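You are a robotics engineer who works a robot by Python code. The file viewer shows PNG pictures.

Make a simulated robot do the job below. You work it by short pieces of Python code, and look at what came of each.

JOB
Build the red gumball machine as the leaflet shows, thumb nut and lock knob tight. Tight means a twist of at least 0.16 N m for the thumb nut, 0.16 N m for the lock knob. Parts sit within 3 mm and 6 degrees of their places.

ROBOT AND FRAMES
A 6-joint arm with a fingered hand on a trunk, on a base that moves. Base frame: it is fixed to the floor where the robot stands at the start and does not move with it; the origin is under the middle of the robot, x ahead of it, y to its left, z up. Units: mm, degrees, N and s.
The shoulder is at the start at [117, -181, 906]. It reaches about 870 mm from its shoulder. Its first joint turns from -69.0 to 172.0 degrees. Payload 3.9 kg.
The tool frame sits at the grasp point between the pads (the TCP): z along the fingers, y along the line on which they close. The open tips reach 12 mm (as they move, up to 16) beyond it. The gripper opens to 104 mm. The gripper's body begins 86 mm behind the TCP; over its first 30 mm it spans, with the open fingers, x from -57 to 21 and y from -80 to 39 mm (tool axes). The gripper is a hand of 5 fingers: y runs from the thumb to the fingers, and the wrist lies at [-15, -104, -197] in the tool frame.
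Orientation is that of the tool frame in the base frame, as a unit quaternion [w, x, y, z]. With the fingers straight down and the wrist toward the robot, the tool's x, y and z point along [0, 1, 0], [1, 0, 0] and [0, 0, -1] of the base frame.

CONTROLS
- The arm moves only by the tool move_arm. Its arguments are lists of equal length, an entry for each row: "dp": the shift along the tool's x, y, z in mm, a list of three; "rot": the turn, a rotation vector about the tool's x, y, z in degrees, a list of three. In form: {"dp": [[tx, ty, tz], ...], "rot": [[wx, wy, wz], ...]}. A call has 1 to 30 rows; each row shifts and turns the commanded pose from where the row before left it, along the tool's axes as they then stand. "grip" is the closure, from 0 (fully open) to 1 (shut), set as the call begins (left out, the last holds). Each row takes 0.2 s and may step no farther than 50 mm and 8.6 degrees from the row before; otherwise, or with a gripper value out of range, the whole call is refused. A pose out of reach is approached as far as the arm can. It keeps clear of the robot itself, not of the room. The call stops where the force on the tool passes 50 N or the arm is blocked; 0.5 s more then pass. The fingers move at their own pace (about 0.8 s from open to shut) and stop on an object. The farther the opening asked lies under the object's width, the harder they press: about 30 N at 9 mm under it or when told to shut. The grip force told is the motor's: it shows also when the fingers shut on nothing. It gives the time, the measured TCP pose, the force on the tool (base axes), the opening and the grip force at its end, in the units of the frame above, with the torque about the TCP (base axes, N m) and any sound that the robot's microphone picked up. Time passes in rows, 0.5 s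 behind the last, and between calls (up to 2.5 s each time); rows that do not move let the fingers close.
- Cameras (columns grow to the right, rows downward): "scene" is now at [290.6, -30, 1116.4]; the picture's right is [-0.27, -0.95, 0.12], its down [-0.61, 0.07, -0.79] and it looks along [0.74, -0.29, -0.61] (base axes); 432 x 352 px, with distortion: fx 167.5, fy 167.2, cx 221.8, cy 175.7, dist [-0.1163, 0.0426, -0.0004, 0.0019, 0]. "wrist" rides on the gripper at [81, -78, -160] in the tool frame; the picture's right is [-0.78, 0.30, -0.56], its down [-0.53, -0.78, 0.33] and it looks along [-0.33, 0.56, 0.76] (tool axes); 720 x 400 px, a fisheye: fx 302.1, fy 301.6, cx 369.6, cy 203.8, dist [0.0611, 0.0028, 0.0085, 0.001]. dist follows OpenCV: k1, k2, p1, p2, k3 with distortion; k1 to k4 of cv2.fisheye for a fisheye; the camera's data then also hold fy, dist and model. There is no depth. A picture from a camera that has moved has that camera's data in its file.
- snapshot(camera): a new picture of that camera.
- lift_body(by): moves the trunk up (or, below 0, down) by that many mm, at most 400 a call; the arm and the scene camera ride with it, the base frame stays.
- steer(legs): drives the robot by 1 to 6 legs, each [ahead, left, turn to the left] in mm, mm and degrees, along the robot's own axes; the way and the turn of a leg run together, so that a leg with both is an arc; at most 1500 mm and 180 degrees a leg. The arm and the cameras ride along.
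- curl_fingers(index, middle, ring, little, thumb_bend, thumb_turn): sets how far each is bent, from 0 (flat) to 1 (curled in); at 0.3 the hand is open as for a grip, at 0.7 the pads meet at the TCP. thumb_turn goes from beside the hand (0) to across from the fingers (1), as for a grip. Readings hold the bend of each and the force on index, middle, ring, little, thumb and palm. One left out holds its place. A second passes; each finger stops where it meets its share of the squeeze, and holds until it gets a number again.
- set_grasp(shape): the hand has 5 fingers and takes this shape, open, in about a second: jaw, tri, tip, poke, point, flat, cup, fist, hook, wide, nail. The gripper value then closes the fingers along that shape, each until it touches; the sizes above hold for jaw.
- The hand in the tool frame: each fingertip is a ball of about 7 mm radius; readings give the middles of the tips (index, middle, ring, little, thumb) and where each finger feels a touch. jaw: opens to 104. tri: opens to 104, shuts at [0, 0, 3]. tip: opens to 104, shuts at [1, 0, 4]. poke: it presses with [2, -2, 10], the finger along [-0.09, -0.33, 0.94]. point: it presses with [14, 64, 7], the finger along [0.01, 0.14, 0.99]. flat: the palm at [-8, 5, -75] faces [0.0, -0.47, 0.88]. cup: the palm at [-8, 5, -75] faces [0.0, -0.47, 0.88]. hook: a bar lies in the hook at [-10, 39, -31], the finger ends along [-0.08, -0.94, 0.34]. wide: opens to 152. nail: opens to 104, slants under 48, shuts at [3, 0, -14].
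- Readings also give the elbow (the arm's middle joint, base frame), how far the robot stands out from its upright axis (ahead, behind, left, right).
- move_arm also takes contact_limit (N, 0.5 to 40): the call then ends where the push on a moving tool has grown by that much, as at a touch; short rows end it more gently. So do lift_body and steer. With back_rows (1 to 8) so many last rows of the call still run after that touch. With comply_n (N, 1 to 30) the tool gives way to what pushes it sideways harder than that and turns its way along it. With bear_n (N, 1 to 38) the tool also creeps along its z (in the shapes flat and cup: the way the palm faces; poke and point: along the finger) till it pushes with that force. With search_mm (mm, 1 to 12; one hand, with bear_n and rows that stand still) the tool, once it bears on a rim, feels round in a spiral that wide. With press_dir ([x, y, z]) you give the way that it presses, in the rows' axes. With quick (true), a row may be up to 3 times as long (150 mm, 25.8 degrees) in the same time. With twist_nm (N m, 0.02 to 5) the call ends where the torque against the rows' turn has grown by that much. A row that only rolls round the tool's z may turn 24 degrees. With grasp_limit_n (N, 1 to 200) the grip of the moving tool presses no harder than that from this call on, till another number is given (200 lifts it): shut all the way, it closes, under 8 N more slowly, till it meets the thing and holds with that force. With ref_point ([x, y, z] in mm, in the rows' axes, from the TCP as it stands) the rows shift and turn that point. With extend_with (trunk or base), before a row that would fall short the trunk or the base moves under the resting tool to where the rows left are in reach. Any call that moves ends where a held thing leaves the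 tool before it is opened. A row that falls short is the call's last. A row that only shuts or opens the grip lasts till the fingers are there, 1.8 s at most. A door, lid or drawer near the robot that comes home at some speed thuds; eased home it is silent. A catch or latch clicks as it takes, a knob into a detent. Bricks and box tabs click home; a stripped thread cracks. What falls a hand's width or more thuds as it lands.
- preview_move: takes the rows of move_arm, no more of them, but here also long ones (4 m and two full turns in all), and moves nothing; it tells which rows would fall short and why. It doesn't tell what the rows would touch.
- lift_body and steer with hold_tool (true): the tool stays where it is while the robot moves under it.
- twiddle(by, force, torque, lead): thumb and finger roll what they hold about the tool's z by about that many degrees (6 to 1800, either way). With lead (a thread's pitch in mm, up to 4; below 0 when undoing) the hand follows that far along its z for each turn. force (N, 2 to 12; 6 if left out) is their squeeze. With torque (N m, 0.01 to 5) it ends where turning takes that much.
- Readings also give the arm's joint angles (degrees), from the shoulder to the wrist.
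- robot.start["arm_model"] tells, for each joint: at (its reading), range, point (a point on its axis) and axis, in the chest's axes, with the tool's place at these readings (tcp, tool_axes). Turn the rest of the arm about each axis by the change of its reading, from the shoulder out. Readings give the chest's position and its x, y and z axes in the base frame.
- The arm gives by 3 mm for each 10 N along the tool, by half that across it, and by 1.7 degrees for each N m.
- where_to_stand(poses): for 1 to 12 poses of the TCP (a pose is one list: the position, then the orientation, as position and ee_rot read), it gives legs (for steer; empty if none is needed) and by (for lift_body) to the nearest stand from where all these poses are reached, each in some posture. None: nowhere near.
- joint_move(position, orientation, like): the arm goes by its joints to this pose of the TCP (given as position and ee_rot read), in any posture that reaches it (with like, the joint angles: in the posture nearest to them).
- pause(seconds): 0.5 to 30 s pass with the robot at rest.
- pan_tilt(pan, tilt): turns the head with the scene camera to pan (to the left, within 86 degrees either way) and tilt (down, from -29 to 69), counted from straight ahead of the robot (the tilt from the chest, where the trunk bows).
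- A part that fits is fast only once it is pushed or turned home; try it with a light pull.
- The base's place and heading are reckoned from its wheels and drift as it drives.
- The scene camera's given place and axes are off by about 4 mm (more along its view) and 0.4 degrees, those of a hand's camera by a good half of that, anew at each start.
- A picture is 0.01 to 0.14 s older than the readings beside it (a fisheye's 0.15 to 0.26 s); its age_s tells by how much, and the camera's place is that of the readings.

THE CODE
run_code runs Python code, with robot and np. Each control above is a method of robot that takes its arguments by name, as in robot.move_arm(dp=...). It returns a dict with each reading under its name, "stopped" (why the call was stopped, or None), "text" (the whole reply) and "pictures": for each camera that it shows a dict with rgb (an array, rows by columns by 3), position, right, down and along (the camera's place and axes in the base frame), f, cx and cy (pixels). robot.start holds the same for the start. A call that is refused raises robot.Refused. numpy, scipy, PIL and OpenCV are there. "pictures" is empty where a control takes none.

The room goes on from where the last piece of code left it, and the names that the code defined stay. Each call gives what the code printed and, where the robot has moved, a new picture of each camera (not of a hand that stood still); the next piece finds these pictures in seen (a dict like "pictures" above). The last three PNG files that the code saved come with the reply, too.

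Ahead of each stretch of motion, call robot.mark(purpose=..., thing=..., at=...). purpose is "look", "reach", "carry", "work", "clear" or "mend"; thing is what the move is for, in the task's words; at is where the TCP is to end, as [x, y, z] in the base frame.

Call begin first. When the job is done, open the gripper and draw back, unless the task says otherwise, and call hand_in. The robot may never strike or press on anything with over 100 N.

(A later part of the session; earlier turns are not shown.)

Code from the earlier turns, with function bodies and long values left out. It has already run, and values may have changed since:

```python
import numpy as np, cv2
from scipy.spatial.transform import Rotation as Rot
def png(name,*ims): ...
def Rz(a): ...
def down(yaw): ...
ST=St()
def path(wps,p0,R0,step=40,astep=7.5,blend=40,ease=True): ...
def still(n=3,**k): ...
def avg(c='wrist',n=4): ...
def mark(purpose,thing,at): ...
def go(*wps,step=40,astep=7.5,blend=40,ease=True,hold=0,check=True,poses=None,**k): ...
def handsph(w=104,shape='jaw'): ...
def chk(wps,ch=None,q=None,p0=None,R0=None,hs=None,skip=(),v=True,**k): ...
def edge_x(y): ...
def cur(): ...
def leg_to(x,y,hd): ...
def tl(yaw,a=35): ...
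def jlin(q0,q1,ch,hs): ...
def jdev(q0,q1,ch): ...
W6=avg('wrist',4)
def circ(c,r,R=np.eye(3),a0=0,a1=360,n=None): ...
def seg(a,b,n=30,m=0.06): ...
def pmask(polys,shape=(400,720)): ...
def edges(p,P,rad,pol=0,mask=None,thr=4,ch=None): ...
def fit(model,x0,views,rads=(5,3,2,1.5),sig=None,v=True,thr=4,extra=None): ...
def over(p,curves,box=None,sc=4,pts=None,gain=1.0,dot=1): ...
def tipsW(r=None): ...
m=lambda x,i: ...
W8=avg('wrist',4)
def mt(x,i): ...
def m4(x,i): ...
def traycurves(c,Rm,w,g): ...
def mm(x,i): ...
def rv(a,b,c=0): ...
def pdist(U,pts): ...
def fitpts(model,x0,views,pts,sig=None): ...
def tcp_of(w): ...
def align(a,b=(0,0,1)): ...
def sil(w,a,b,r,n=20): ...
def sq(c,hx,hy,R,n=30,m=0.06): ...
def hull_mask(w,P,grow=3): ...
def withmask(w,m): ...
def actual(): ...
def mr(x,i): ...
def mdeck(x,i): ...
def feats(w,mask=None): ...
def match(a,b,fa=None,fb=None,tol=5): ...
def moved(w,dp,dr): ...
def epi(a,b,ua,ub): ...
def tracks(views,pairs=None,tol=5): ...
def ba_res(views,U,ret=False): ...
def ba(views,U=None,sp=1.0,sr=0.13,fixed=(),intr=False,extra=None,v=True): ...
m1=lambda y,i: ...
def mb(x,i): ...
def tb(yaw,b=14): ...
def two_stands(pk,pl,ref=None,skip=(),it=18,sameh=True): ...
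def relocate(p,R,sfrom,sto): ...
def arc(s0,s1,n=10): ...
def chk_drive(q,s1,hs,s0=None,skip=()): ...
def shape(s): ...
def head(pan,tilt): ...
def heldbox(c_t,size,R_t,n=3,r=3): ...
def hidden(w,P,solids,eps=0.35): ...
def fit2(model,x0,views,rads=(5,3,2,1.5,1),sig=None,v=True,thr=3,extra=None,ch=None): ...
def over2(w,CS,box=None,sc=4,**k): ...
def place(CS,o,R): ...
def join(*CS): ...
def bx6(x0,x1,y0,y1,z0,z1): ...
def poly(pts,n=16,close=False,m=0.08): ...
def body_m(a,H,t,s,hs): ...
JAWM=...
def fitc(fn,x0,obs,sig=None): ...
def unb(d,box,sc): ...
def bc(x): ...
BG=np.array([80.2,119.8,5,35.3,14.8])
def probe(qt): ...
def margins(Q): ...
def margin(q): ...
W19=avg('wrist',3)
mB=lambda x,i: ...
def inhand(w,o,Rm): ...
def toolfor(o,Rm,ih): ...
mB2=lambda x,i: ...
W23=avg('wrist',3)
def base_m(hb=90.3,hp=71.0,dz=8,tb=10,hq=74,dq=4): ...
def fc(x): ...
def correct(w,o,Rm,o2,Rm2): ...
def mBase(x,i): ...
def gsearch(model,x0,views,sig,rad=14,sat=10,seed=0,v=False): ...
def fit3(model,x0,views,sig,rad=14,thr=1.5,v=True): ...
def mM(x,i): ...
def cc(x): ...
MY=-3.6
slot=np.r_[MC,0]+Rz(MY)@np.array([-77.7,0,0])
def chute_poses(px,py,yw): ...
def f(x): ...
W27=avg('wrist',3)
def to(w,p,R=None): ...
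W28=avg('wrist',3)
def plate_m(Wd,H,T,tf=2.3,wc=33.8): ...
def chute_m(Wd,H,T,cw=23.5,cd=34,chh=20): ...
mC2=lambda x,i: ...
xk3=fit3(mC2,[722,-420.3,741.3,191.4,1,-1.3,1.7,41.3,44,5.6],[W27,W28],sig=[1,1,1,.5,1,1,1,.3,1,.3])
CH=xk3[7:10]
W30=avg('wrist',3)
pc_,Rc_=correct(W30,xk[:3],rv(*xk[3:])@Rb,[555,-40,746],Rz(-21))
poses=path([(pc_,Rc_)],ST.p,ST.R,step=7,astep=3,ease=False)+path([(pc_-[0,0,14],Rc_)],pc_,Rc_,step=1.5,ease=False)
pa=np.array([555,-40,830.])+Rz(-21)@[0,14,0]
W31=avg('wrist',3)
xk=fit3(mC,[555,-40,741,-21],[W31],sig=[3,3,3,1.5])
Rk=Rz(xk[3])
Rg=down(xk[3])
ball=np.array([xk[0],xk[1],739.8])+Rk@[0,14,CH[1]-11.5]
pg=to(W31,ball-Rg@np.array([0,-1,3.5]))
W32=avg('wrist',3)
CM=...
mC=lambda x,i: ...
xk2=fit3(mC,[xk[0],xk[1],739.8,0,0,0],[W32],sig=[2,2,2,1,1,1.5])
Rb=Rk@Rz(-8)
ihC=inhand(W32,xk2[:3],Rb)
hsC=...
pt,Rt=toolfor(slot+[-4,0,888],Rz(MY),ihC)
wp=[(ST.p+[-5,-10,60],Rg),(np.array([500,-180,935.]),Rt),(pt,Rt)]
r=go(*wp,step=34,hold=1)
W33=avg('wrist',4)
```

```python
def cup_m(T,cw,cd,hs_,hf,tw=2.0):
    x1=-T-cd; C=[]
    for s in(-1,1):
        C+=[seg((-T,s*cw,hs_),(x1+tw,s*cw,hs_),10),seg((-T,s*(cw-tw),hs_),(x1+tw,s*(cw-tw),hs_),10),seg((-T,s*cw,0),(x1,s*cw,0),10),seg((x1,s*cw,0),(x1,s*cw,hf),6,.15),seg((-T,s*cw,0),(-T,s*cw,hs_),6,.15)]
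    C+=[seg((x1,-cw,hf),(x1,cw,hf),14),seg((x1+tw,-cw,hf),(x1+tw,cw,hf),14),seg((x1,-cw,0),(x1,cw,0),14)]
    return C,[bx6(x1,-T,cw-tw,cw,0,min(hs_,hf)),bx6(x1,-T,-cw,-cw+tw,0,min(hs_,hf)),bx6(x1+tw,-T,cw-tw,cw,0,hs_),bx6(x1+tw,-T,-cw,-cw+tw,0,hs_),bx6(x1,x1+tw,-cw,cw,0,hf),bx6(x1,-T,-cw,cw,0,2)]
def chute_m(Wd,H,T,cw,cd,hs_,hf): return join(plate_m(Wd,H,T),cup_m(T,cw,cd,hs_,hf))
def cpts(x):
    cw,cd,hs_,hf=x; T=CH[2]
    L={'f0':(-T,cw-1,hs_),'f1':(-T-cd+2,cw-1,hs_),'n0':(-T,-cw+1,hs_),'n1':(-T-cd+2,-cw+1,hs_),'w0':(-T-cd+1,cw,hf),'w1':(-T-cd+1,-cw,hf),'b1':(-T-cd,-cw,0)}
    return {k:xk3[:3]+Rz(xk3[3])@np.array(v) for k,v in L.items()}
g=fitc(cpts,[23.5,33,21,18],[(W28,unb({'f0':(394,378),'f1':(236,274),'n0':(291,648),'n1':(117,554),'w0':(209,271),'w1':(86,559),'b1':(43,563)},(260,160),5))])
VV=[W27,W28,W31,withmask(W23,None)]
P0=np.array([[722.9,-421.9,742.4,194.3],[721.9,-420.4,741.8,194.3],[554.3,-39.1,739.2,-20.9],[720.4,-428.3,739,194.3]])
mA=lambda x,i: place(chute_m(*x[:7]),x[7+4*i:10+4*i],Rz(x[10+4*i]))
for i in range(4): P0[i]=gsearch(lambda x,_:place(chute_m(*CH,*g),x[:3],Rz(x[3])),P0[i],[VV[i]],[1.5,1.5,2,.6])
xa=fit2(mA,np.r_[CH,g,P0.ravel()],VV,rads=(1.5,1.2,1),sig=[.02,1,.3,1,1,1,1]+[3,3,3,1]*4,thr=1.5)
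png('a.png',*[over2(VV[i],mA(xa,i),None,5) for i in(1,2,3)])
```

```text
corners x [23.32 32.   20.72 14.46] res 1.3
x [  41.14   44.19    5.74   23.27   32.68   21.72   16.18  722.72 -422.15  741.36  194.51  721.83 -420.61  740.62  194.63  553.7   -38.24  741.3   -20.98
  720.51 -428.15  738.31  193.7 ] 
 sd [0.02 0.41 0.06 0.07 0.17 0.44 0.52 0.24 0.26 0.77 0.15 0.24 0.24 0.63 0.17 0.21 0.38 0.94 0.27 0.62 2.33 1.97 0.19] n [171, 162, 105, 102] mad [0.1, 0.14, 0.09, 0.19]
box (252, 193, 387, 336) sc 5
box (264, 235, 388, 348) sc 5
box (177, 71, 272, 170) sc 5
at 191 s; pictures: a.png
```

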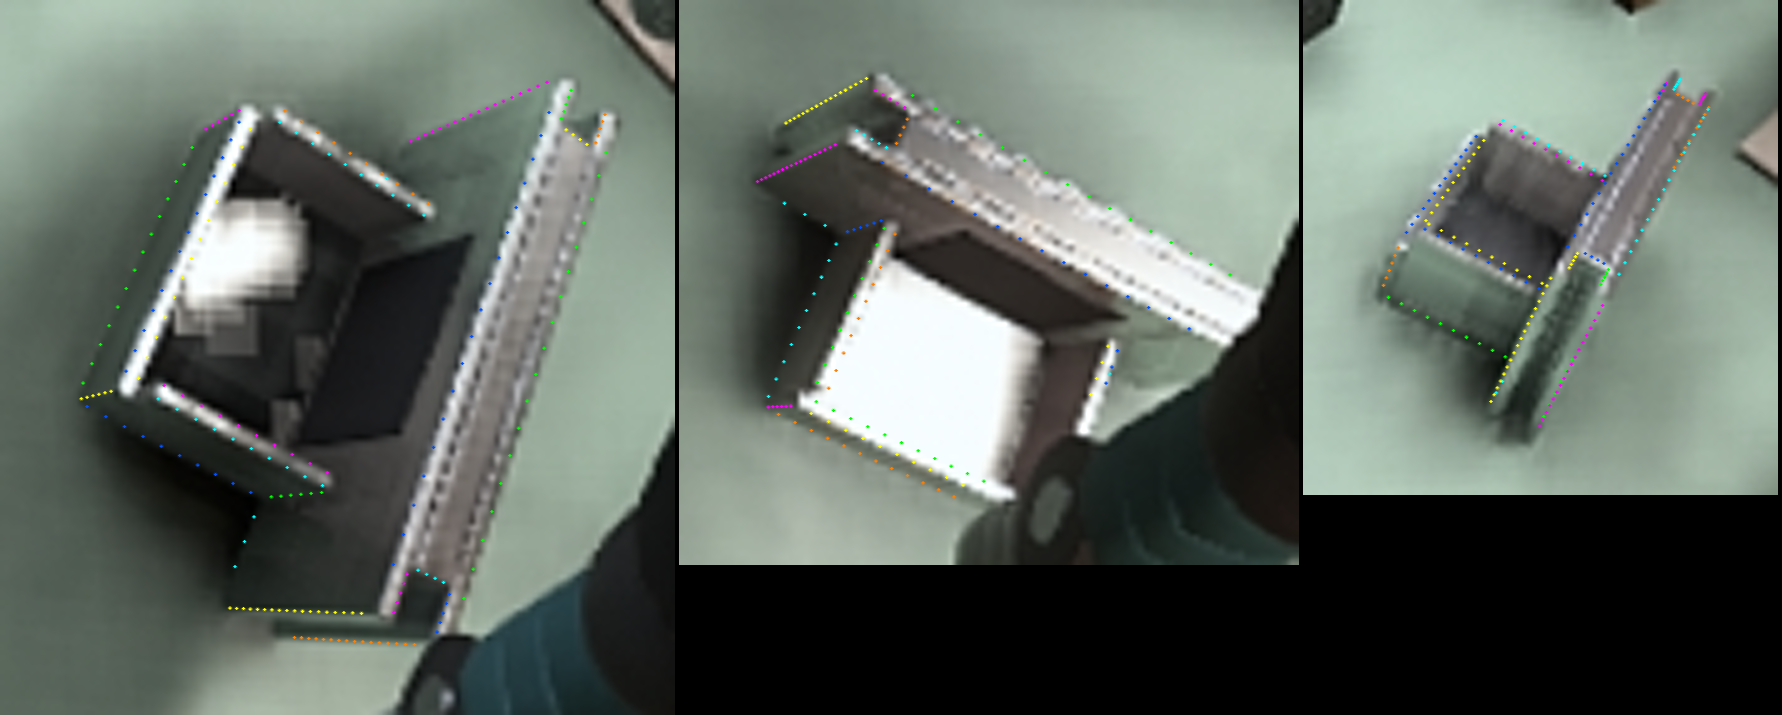

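```python
CH=xa[:7].copy(); BASEG=(89.3,71.7,8.4,12,74.0,6)
def mach(x,body=True):
    CS=join(base_m(*BASEG),body_m(*BG),([circ([0,0,38.4],54.3,n=50)],[('t',np.zeros(3),np.eye(3),0,54.3,8.4,38.4)]))
    return place(CS,x[:3],Rz(x[3]) if len(x)<5 else rv(x[4],x[5])@Rz(x[3]))
def see_held(w,model,ih,sig=(1.5,1.5,1.5,2,2,2),**k):
    p,R=tcp_of(w); Rb=R@ih[1]; o=p+R@ih[0]; c=p-o
    m=lambda x,i: place(model,o+x[:3]+c-rv(*x[3:6])@c,rv(*x[3:6])@Rb)
    x=fit3(m,np.zeros(6),[w],sig=sig,**k); Rm=rv(*x[3:6])@Rb; o2=o+x[:3]+c-rv(*x[3:6])@c
    print('held',o2,Rot.from_matrix(Rm).as_euler('xyz',degrees=True)); return o2,Rm,m(x,0)
oC,RC,CS=see_held(W33,chute_m(*CH),ihC)
mm2=lambda x,i:(mach(x)[0],mach(x)[1]+CS[1])
xm=fit3(mm2,[564.5,-358,751,-3.6,0,0],[W33],sig=[4,4,3,.7,.15,.15])
png('a.png',over2(W33,join(CS,mach(xm)),(215,100,440,350),5,gain=1.3))
p,R_=tcp_of(W33); print('touch in plate frame',(np.array([[6.7,6.5,3.9],[-10.2,4.7,3.3],[-26.6,2.8,0.8],[0.2,-6.3,3.0]])@R_.T+p-oC)@RC)
Rm=rv(xm[4],xm[5])@Rz(xm[3]); print('plate in machine frame',(oC-xm[:3])@Rm)
```

```text
x [-1.   -0.85  0.85  0.64  1.14  0.05] 
 sd [0.33 0.26 0.61 0.38 0.5  0.28] n [102] mad [0.18]
held [ 482.19 -356.01  889.32] [ 0.72  1.38 -3.6 ]
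x [ 568.82 -359.01  754.47   -3.68   -0.26   -0.39] 
 sd [0.23 0.16 0.5  0.08 0.09 0.1 ] n [193] mad [0.14]
box (215, 100, 440, 350) sc 5
touch in plate frame [[  6.16  20.55  31.92]
 [  6.74   3.58  32.7 ]
 [  7.11 -12.9   35.37]
 [ -5.62  12.32  32.62]]
plate in machine frame [-85.69  -3.11 135.45]
at 191 s; pictures: a.png
```

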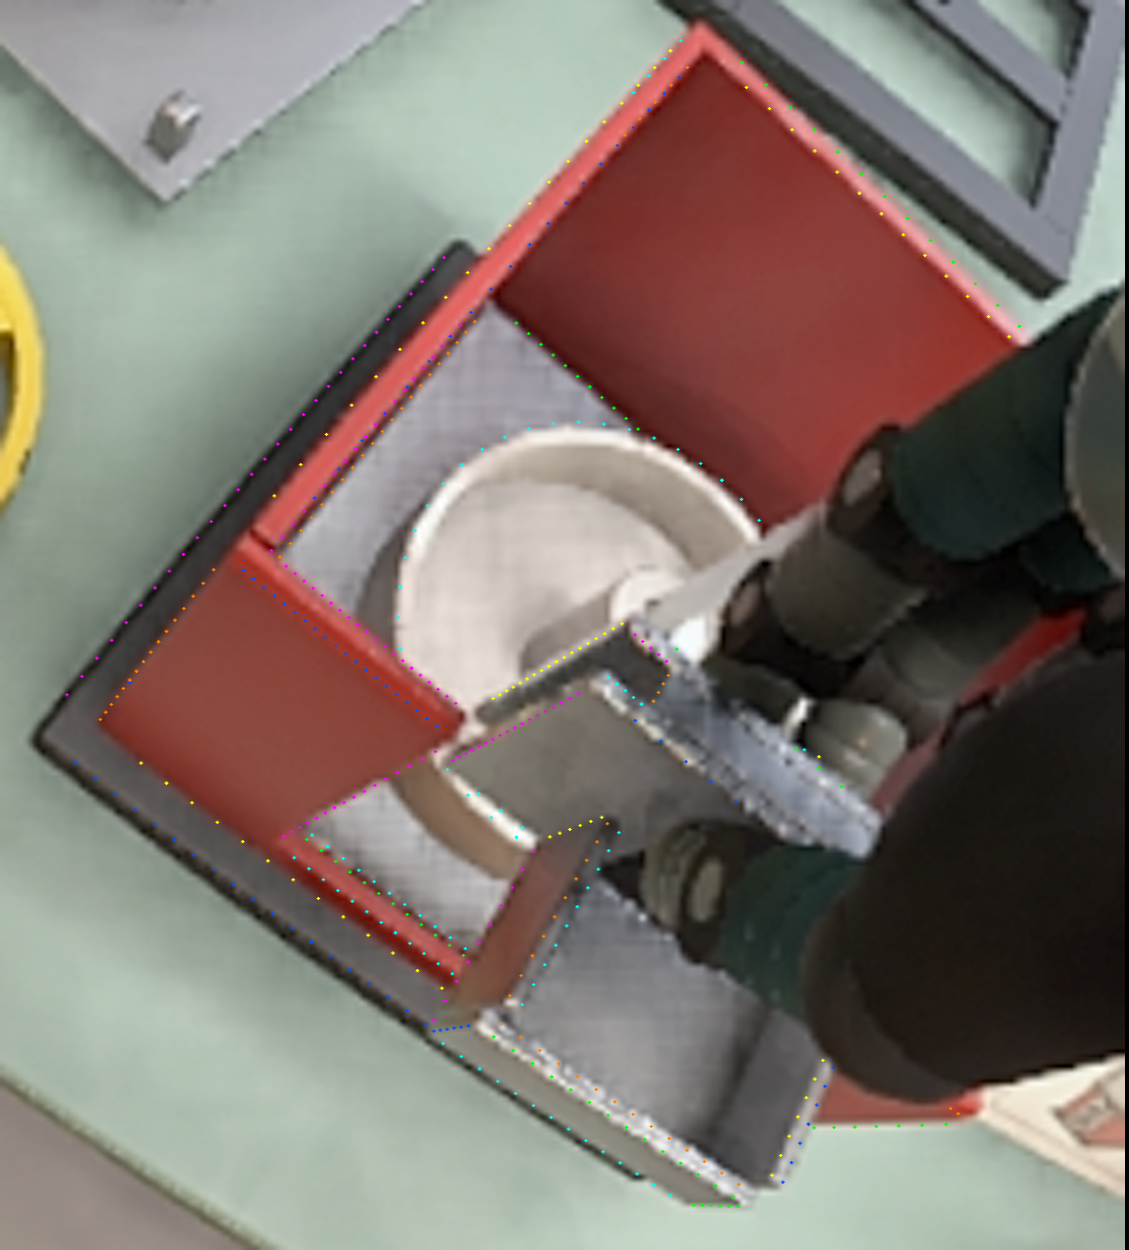

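```python
pc_,Rc_=correct(W33,oC,RC,xm[:3]+Rm@[-77.7,0,122.5],Rm)
mark('carry','chute plate',pc_)
go((pc_+[0,0,5],Rc_),(pc_,Rc_),step=5,blend=3,hold=1)
ihC=inhand(W33,oC,RC)
W34=avg('wrist',4); W34['mask']=CM
oC,RC,CS=see_held(W34,chute_m(*CH),ihC,sig=(.7,.7,.7,1,1,1))
xm=fit3(mm2,xm*[1,1,1,1,0,0],[W34],sig=[2,2,2,.4,.15,.15]); Rm=rv(xm[4],xm[5])@Rz(xm[3])
print('plate in machine frame',(oC-xm[:3])@Rm,Rot.from_matrix(Rm.T@RC).as_euler('xyz',degrees=True))
png('a.png',over2(W34,join(CS,mach(xm)),(255,190,400,350),7,gain=1.3),over(W34,[],(290,215,350,275),12,gain=1.3))
```

```text
t 193.4 stop None | p [ 491.3 -338.6  911.5] err [ 0.77 -1.31 -0.01] rerr [0.08 0.33 0.13] | F [-0.4, -0.7, -1.7] M [0.01, 0.0, 0.02] | w 3.7 gf 20.2 [11.9, 4.4, 3.0, 0.2, 19.5, 0.0] | q [30.8, 54.0, 0.0, 84.6, 58.7, -74.8, -12.0]
   > touch: [[8.1, 5.6, 3.8], [-10.7, 3.6, 3.4], [-26.7, 3.3, 0.1], -, [0.2, -7.2, 3.4]]
   > joints allow a turn about the tool's z of: [150.0, -50.0]
x [-0.77 -0.02 -0.12 -0.3  -0.2   2.67] 
 sd [0.29 0.26 0.58 0.32 0.42 0.28] n [96] mad [0.14]
held [ 489.98 -352.03  875.71] [-0.55 -0.44 -1.02]
x [ 567.67 -355.55  754.25   -3.62    0.15   -0.33] 
 sd [0.18 0.13 0.35 0.07 0.08 0.08] n [195] mad [0.13]
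plate in machine frame [-77.09  -1.03 121.88] [-0.71 -0.12  2.61]
box (255, 190, 400, 350) sc 7
box (290, 215, 350, 275) sc 12
at 193 s; pictures: scene, wrist, a.png
```

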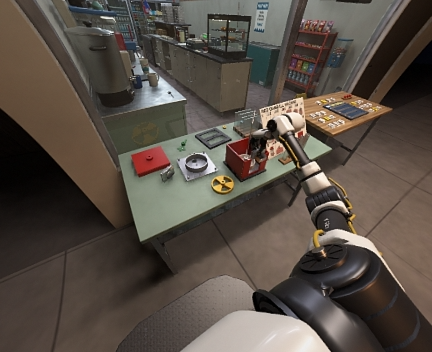

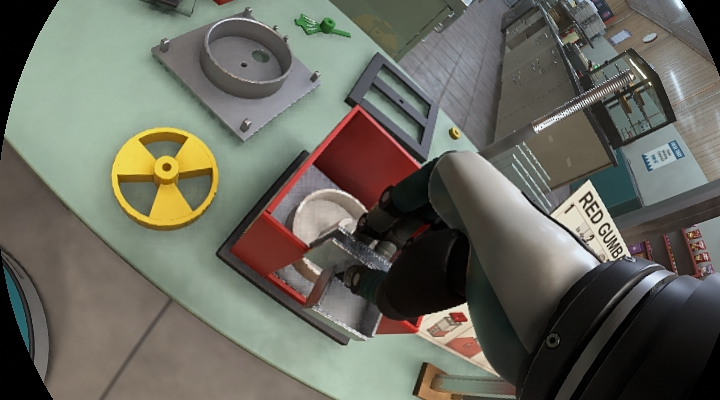

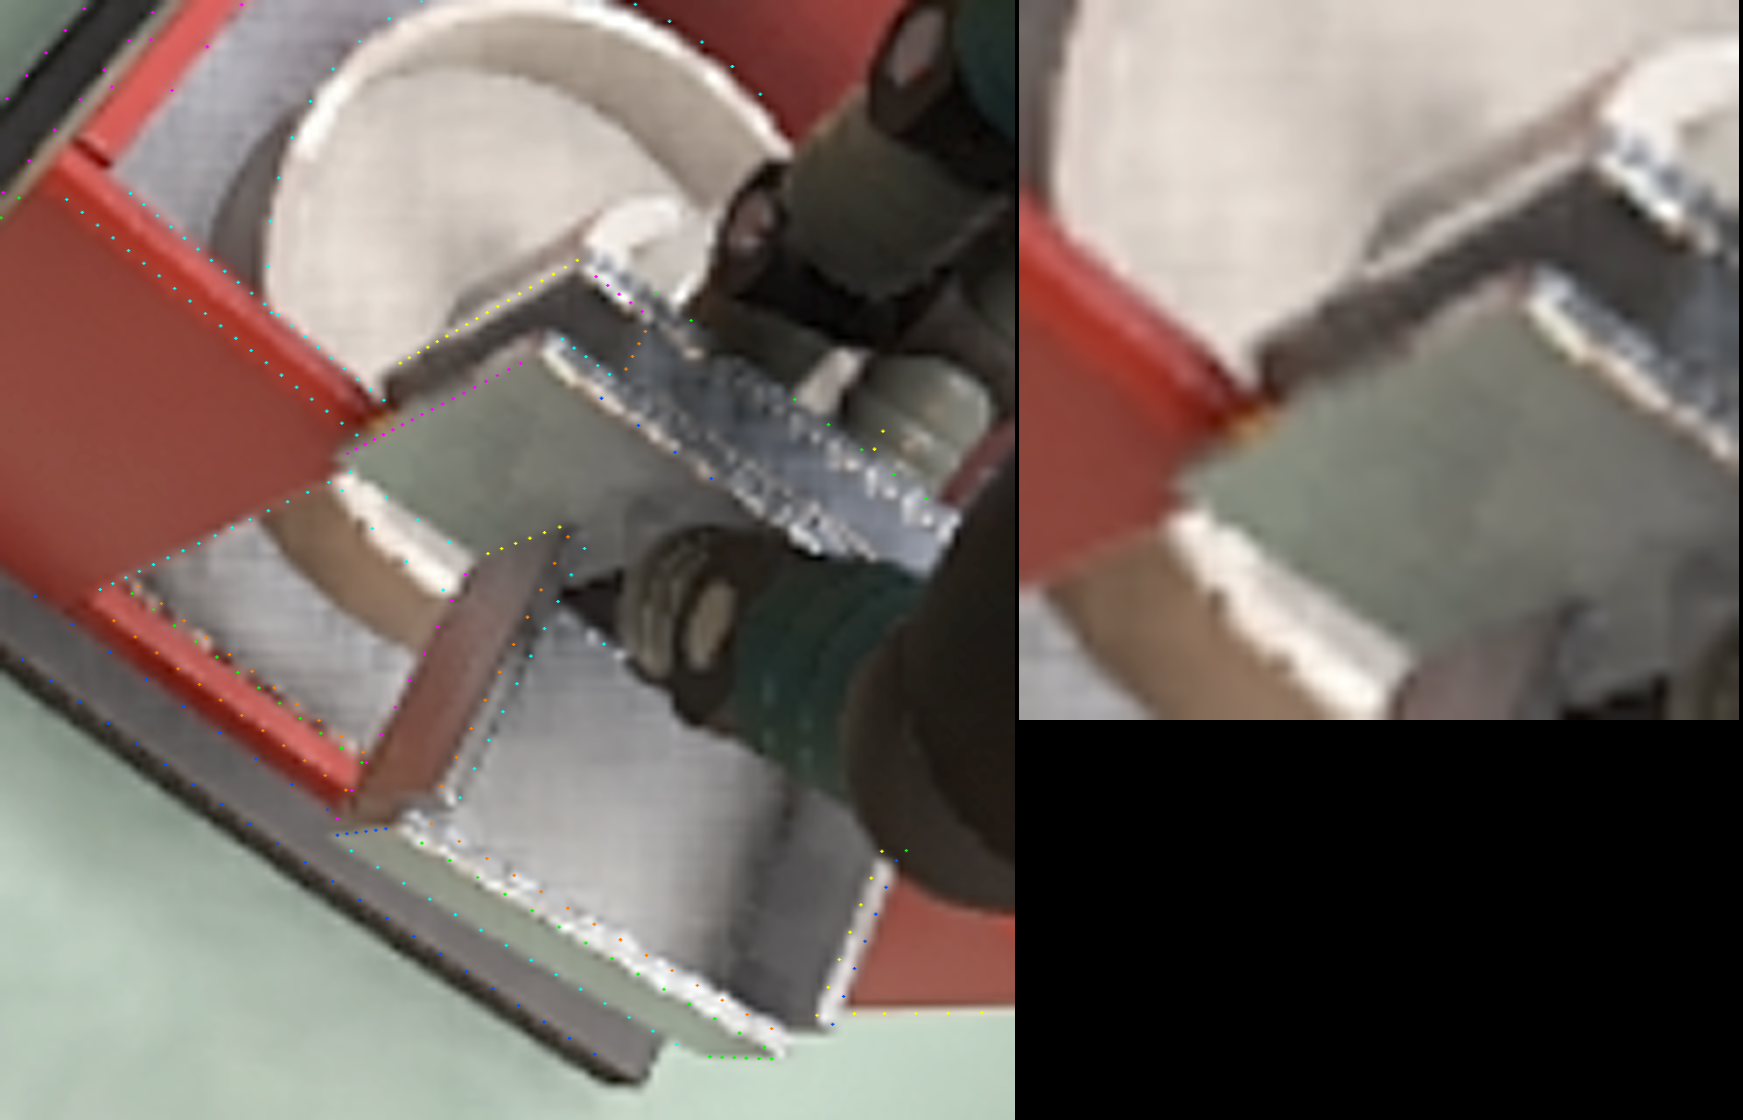

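```python
def look_plate(model,ih,xm,mask=CM):
    w=avg('wrist',3); w['mask']=mask
    o,Rr,CS=see_held(w,model,ih,sig=(.7,.7,.7,1,1,1),v=False)
    m=lambda x,i:(mach(x)[0],mach(x)[1]+CS[1])
    xm=fit3(m,xm*[1,1,1,1,0,0],[w],sig=[2,2,2,.4,.15,.15],v=False); Rm=rv(xm[4],xm[5])@Rz(xm[3])
    rel=(o-xm[:3])@Rm; e=Rot.from_matrix(Rm.T@Rr).as_euler('xyz',degrees=True); print('rel',rel,e)
    return w,o,Rr,xm,Rm,rel,e,CS
pc_,Rc_=correct(W34,oC,RC,xm[:3]+Rm@[-77.7,0,121.7],Rm)
mark('carry','chute plate',pc_-[0,0,107])
go((pc_,Rc_),step=2,astep=1.5,ease=False,hold=1)
ihC=inhand(W34,oC,RC)
W35,oC,RC,xm,Rm,rel,e,CS=look_plate(chute_m(*CH),ihC,xm)
if abs(rel[0]+77.7)<1.2 and abs(rel[1])<1.5 and abs(e[2])<1.5:
    pc_,Rc_=correct(W35,oC,RC,xm[:3]+Rm@[-77.7,0,rel[2]-0.5],Rm)
    poses=[(pc_,Rc_)]+path([(pc_-[0,0,12],Rc_)],pc_,Rc_,step=1.0,ease=False)
    r=go(poses=poses,contact_limit=3); ST.R=Rc_
    ihC=inhand(W35,oC,RC)
    W36,oC,RC,xm,Rm,rel,e,CS=look_plate(chute_m(*CH),ihC,xm)
    png('a.png',over2(W36,join(CS,mach(xm)),(255,190,400,350),6,gain=1.3),over(W36,[],(290,215,350,275),12,gain=1.3))
```

```text
t 194.2 stop None | p [ 491.9 -338.6  910.8] err [ 1.26 -1.85 -0.69] rerr [-0.19  0.15  0.07] | F [-0.5, 0.4, -1.0] M [0.0, 0.0, -0.02] | w 3.7 gf 20.0 [11.7, 4.3, 3.0, 0.1, 19.4, 0.1] | q [30.0, 54.1, 0.0, 85.4, 57.5, -74.2, -8.6]
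   > touch: [[8.7, 4.6, 4.3], [-10.9, 4.0, 3.7], [-27.0, 3.0, 1.2], -, [0.1, -6.1, 2.6]]
   > joints allow a turn about the tool's z of: [140.0, -50.0]
held [ 490.15 -350.9   875.83] [ 0.04 -0.83 -3.19]
rel [-76.83   0.37 123.04] [-0.14 -0.59  1.34]
t 197.3 stop None | p [ 492.3 -336.8  899.5] err [1.91 0.41 0.5 ] rerr [ 0.13  0.05 -0.21] | F [-1.0, -0.1, -1.2] M [0.01, 0.04, 0.02] | w 4.5 gf 20.1 [11.9, 4.2, 2.9, 0.1, 19.8, 0.0] | q [29.5, 52.9, 0.0, 84.9, 55.7, -73.6, -7.4]
   > touch: [[6.7, 5.6, 3.5], [-10.1, 4.0, 3.4], [-27.9, 2.8, -0.5], -, [0.1, -7.7, 2.6]]
   > joints allow a turn about the tool's z of: [140.0, -50.0]
held [ 489.98 -348.18  863.72] [ 0.1  -0.22 -3.82]
rel [-77.71   1.41 110.61] [-0.11  0.1  -0.32]
box (255, 190, 400, 350) sc 6
box (290, 215, 350, 275) sc 12
at 197 s; pictures: scene, wrist, a.png
```

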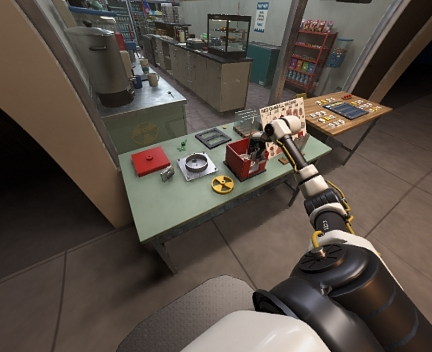

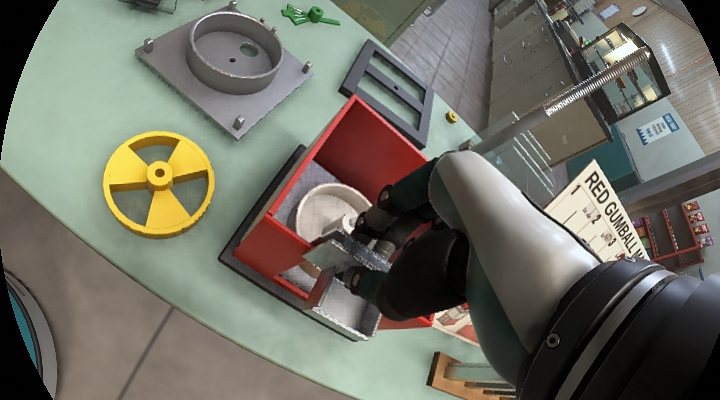

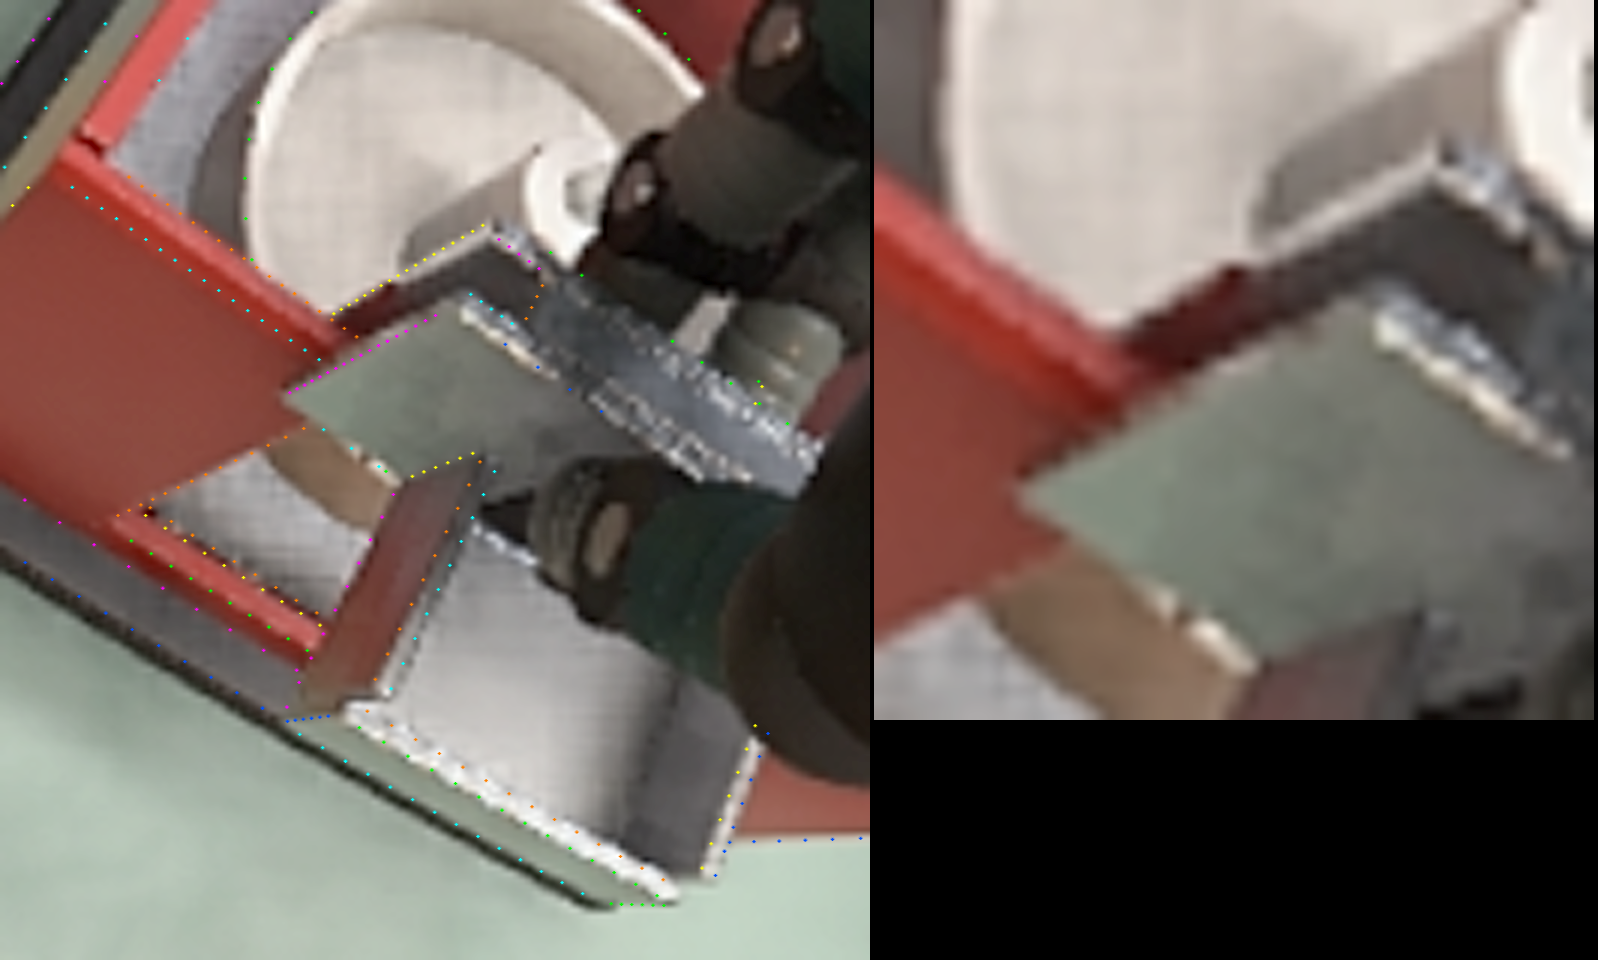

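```python
p0=ST.p.copy()
poses=path([(p0+[0,-0.7,-87],Rc_)],p0,Rc_,step=5,ease=False)+path([(p0+[0,-0.7,-102],Rc_)],p0+[0,-0.7,-87],Rc_,step=1.6,ease=False)
r=go(poses=poses,contact_limit=5); ST.R=Rc_
ihC=inhand(W36,oC,RC)
W37,oC,RC,xm,Rm,rel,e,CS=look_plate(chute_m(*CH),ihC,xm)
png('a.png',over2(W37,join(CS,mach(xm)),(215,120,430,370),4,gain=1.3))
```

```text
t 202.8 stop stopped in row 25: the force on the tool changed by as much as was asked; the commanded pose now lies on the row's line, as far along as the tool got | p [ 492.4 -337.2  806.9] err [2.01 0.71 9.9 ] rerr [ 0.05 -0.03  0.11] | F [-0.3, 2.3, 0.2] M [-0.04, -0.02, 0.06] | w 4.7 gf 20.2 [11.4, 4.2, 2.0, 0.7, 18.2, 0.0] | q [25.5, 46.5, 0.0, 76.9, 52.3, -64.1, -14.2]
   > touch: [[5.5, 4.8, 3.9], [-10.5, 4.4, 3.4], [-27.2, 3.1, -0.5], [-42.2, 2.1, -8.6], [0.3, -6.7, 2.8]]
   > joints allow a turn about the tool's z of: [130.0, -40.0]
   > stopped in row 25: the force on the tool changed by as much as was asked; the commanded pose now lies on the row's line, as far along as the tool got
held [ 489.5  -350.51  771.8 ] [ 0.67  0.23 -3.95]
rel [-73.53   0.44  15.74] [ 0.58  0.19 -0.33]
box (215, 120, 430, 370) sc 4
at 203 s; pictures: scene, wrist, a.png
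```

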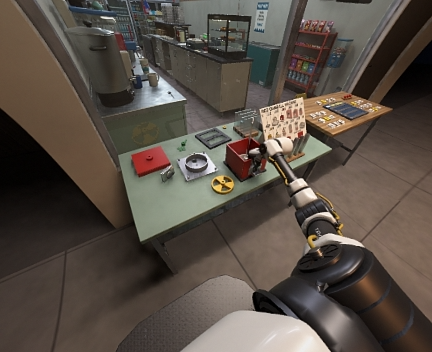

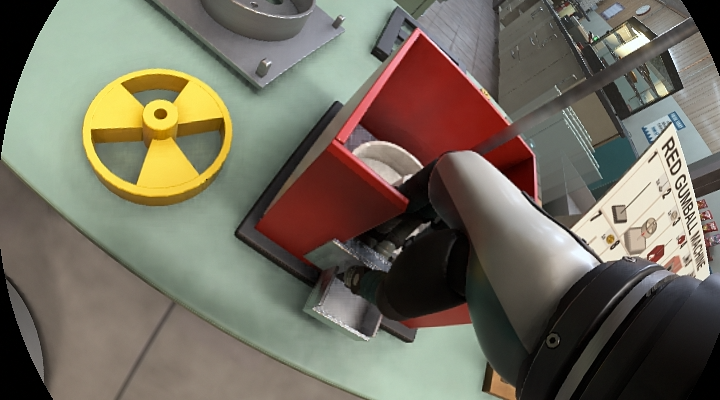

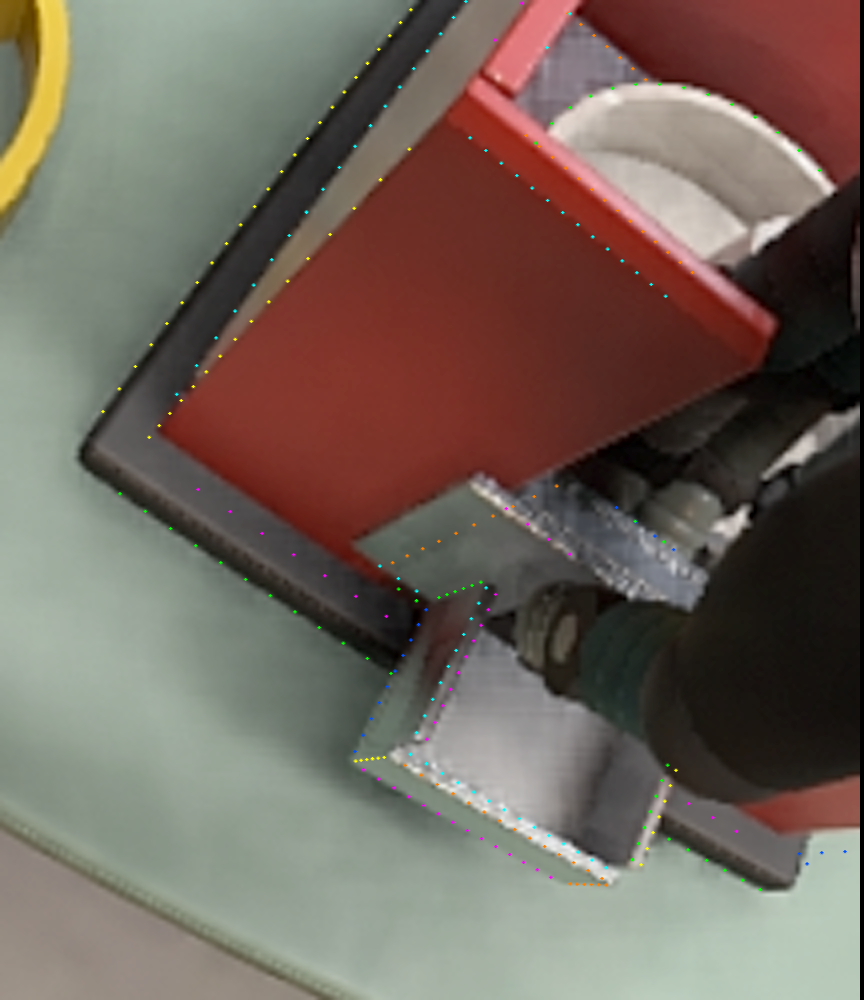

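```python
m=lambda x,i:(mach(x)[0],mach(x)[1]+CS[1])
xm=fit3(m,[567,-354,754,-3.6,0,0],[W37],sig=[3,3,3,.4,.15,.15]); Rm=rv(xm[4],xm[5])@Rz(xm[3]); print((oC-xm[:3])@Rm)
png('a.png',over2(W37,join(CS,mach(xm)),(215,120,430,370),4,gain=1.3))
```

```text
x [ 562.84 -355.56  755.99   -3.62    0.1     0.04] 
 sd [0.21 0.1  0.17 0.06 0.06 0.05] n [145] mad [0.1]
[-73.53   0.43  15.75]
box (215, 120, 430, 370) sc 4
at 203 s; pictures: a.png
```

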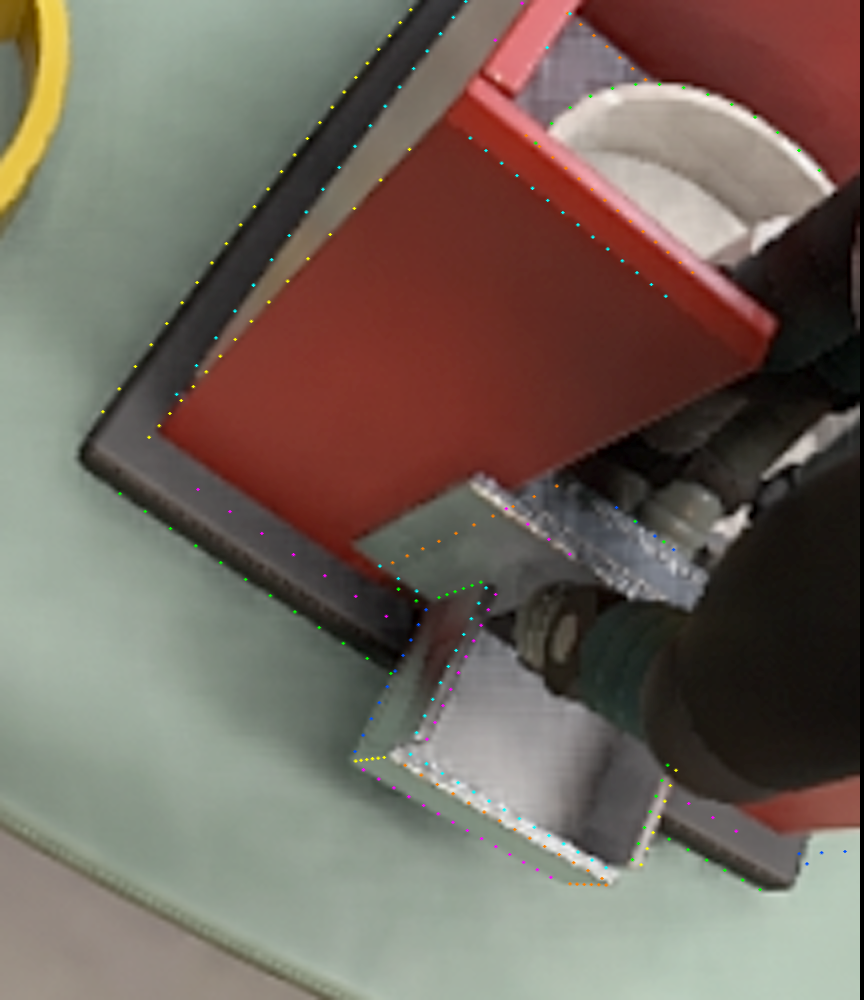

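```python
def mcorn(x):
    a,H,t,s,hs_=BG; L={'TFL':(-a,a,H),'sTL':(-a,s,H),'sTLi':(-a+t,s,H),'BFL':(-a,a,0),'BFR':(-a,-a,0),'TBL':(a,a,H),'TFR':(-a,-a,H),'TBR':(a,-a,H),'bFL':(-89.3,89.3,0),'bFR':(-89.3,-89.3,0),'bBL':(89.3,89.3,0)}
    return {k:x[:3]+Rz(x[3])@np.array(v) for k,v in L.items()}
xc=fitc(mcorn,[567,-354,754,-3.6],[(W37,{**unb({'TFL':(447,116),'sTL':(757,367),'sTLi':(779,323),'BFL':(157,432),'BFR':(778,832)},(215,120),4),'TBL':(417,27)})])
xm=fit2(m,np.r_[xc,0,0],[W37],rads=(1.5,1),sig=[2,2,2,.4,.15,.15],thr=1.5); Rm=rv(xm[4],xm[5])@Rz(xm[3]); print((oC-xm[:3])@Rm)
png('a.png',over2(W37,join(CS,mach(xm)),(215,120,430,370),4,gain=1.3))
```

```text
corners x [ 568.38 -356.53  751.95   -3.31] res 2.1
x [ 568.35 -356.38  752.02   -3.55    0.11    0.  ] 
 sd [0.17 0.14 0.17 0.05 0.07 0.06] n [126] mad [0.12]
[-79.07   1.02  19.77]
box (215, 120, 430, 370) sc 4
at 203 s; pictures: a.png
```

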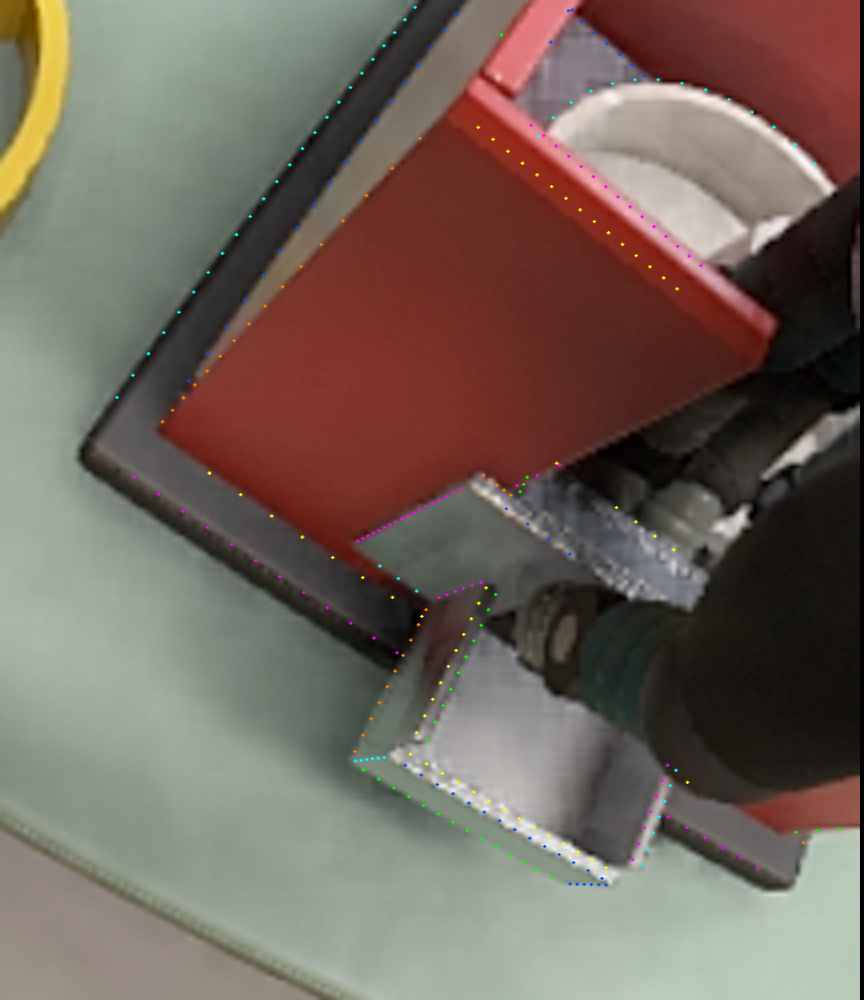

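```python
mark('clear','chute plate',ST.p+[-5,0,125])
still(1,grip=0.7)
go((ST.p+[-5,0,125],Rc_),step=28,hold=1)
W38=avg('wrist',4); W38['mask']=W19['mask']
def mAll(x,i):
    Rm=Rz(x[3]); return join(mach(x[:4]),place(chute_m(*CH),x[:3]+Rm@[-77.7+x[4],x[5],x[6]],Rm))
xa=fit3(mAll,[568,-356,754,-3.6,0,0,15],[W38],sig=[2,2,3,.4,.3,.5,2])
png('a.png',over2(W38,mAll(xa,0),(215,150,400,380),5,gain=1.3))
```

```text
t 204.0 stop None | p [ 493.2 -338.4  806. ] err [ 0.8 -1.2 -0.9] rerr [ 0.05 -0.03 -0.05] | F [-0.7, -0.2, -1.1] M [0.01, -0.02, 0.02] | w 30.9 gf 0.0 [0.0, 0.0, 0.0, 0.1, 0.0, 0.1] | q [25.7, 46.4, 0.0, 76.5, 52.3, -64.1, -14.4]
   > mean force: [0.1, 0.86, 0.25]
   > joints allow a turn about the tool's z of: [130.0, -40.0]
t 205.6 stop None | p [ 486.  -338.9  931.7] err [-1.4 -1.7 -0.2] rerr [ 0.05 -0.19 -0.05] | F [0.5, 0.8, -0.2] M [0.01, 0.0, 0.0] | w 31.2 gf 0.0 [0.1, 0.1, 0.1, 0.1, 0.0, 0.1] | q [30.7, 55.9, 0.0, 87.3, 58.2, -76.2, -5.4]
   > joints allow a turn about the tool's z of: [140.0, -50.0]
x [ 568.75 -354.57  761.23   -3.49    0.1     0.55   16.86] 
 sd [0.3  0.11 0.37 0.08 0.3  0.28 0.8 ] n [234] mad [0.15]
box (215, 150, 400, 380) sc 5
at 206 s; pictures: scene, wrist, a.png
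```

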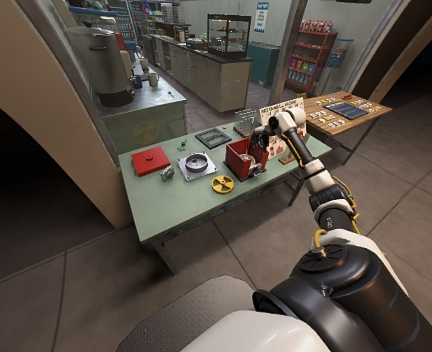

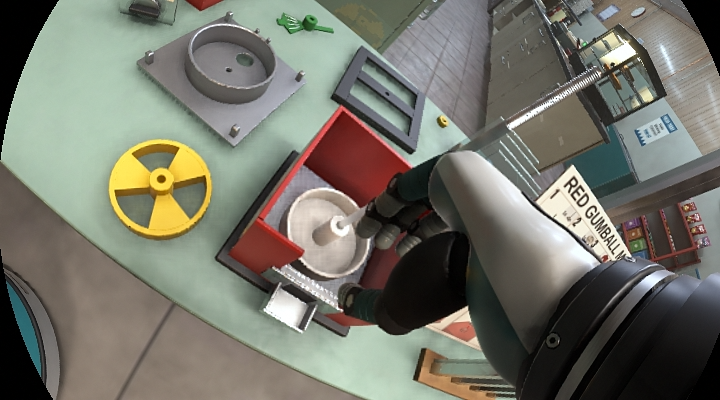

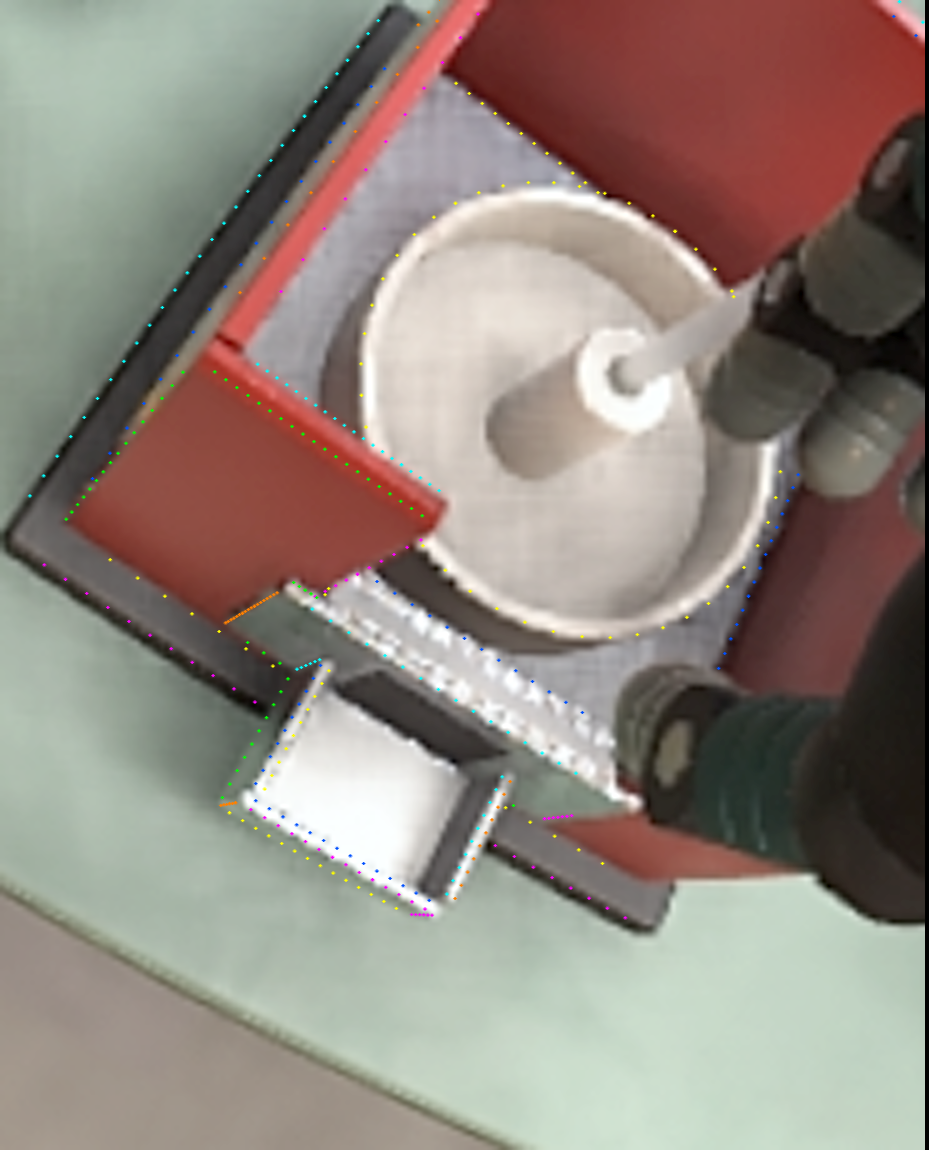

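```python
png('a.png',over(W31,[],(215,55,335,140),7,gain=1.3),over(W32,[],(230,10,365,100),6,gain=1.3))
png('b.png',over(W6,[],(410,360,510,400),9,gain=1.2),over(W8,[],(425,340,520,400),9,gain=1.2))
```

```text
box (215, 55, 335, 140) sc 7
box (230, 10, 365, 100) sc 6
box (410, 360, 510, 400) sc 9
box (425, 340, 520, 400) sc 9
at 206 s; pictures: a.png, b.png
```

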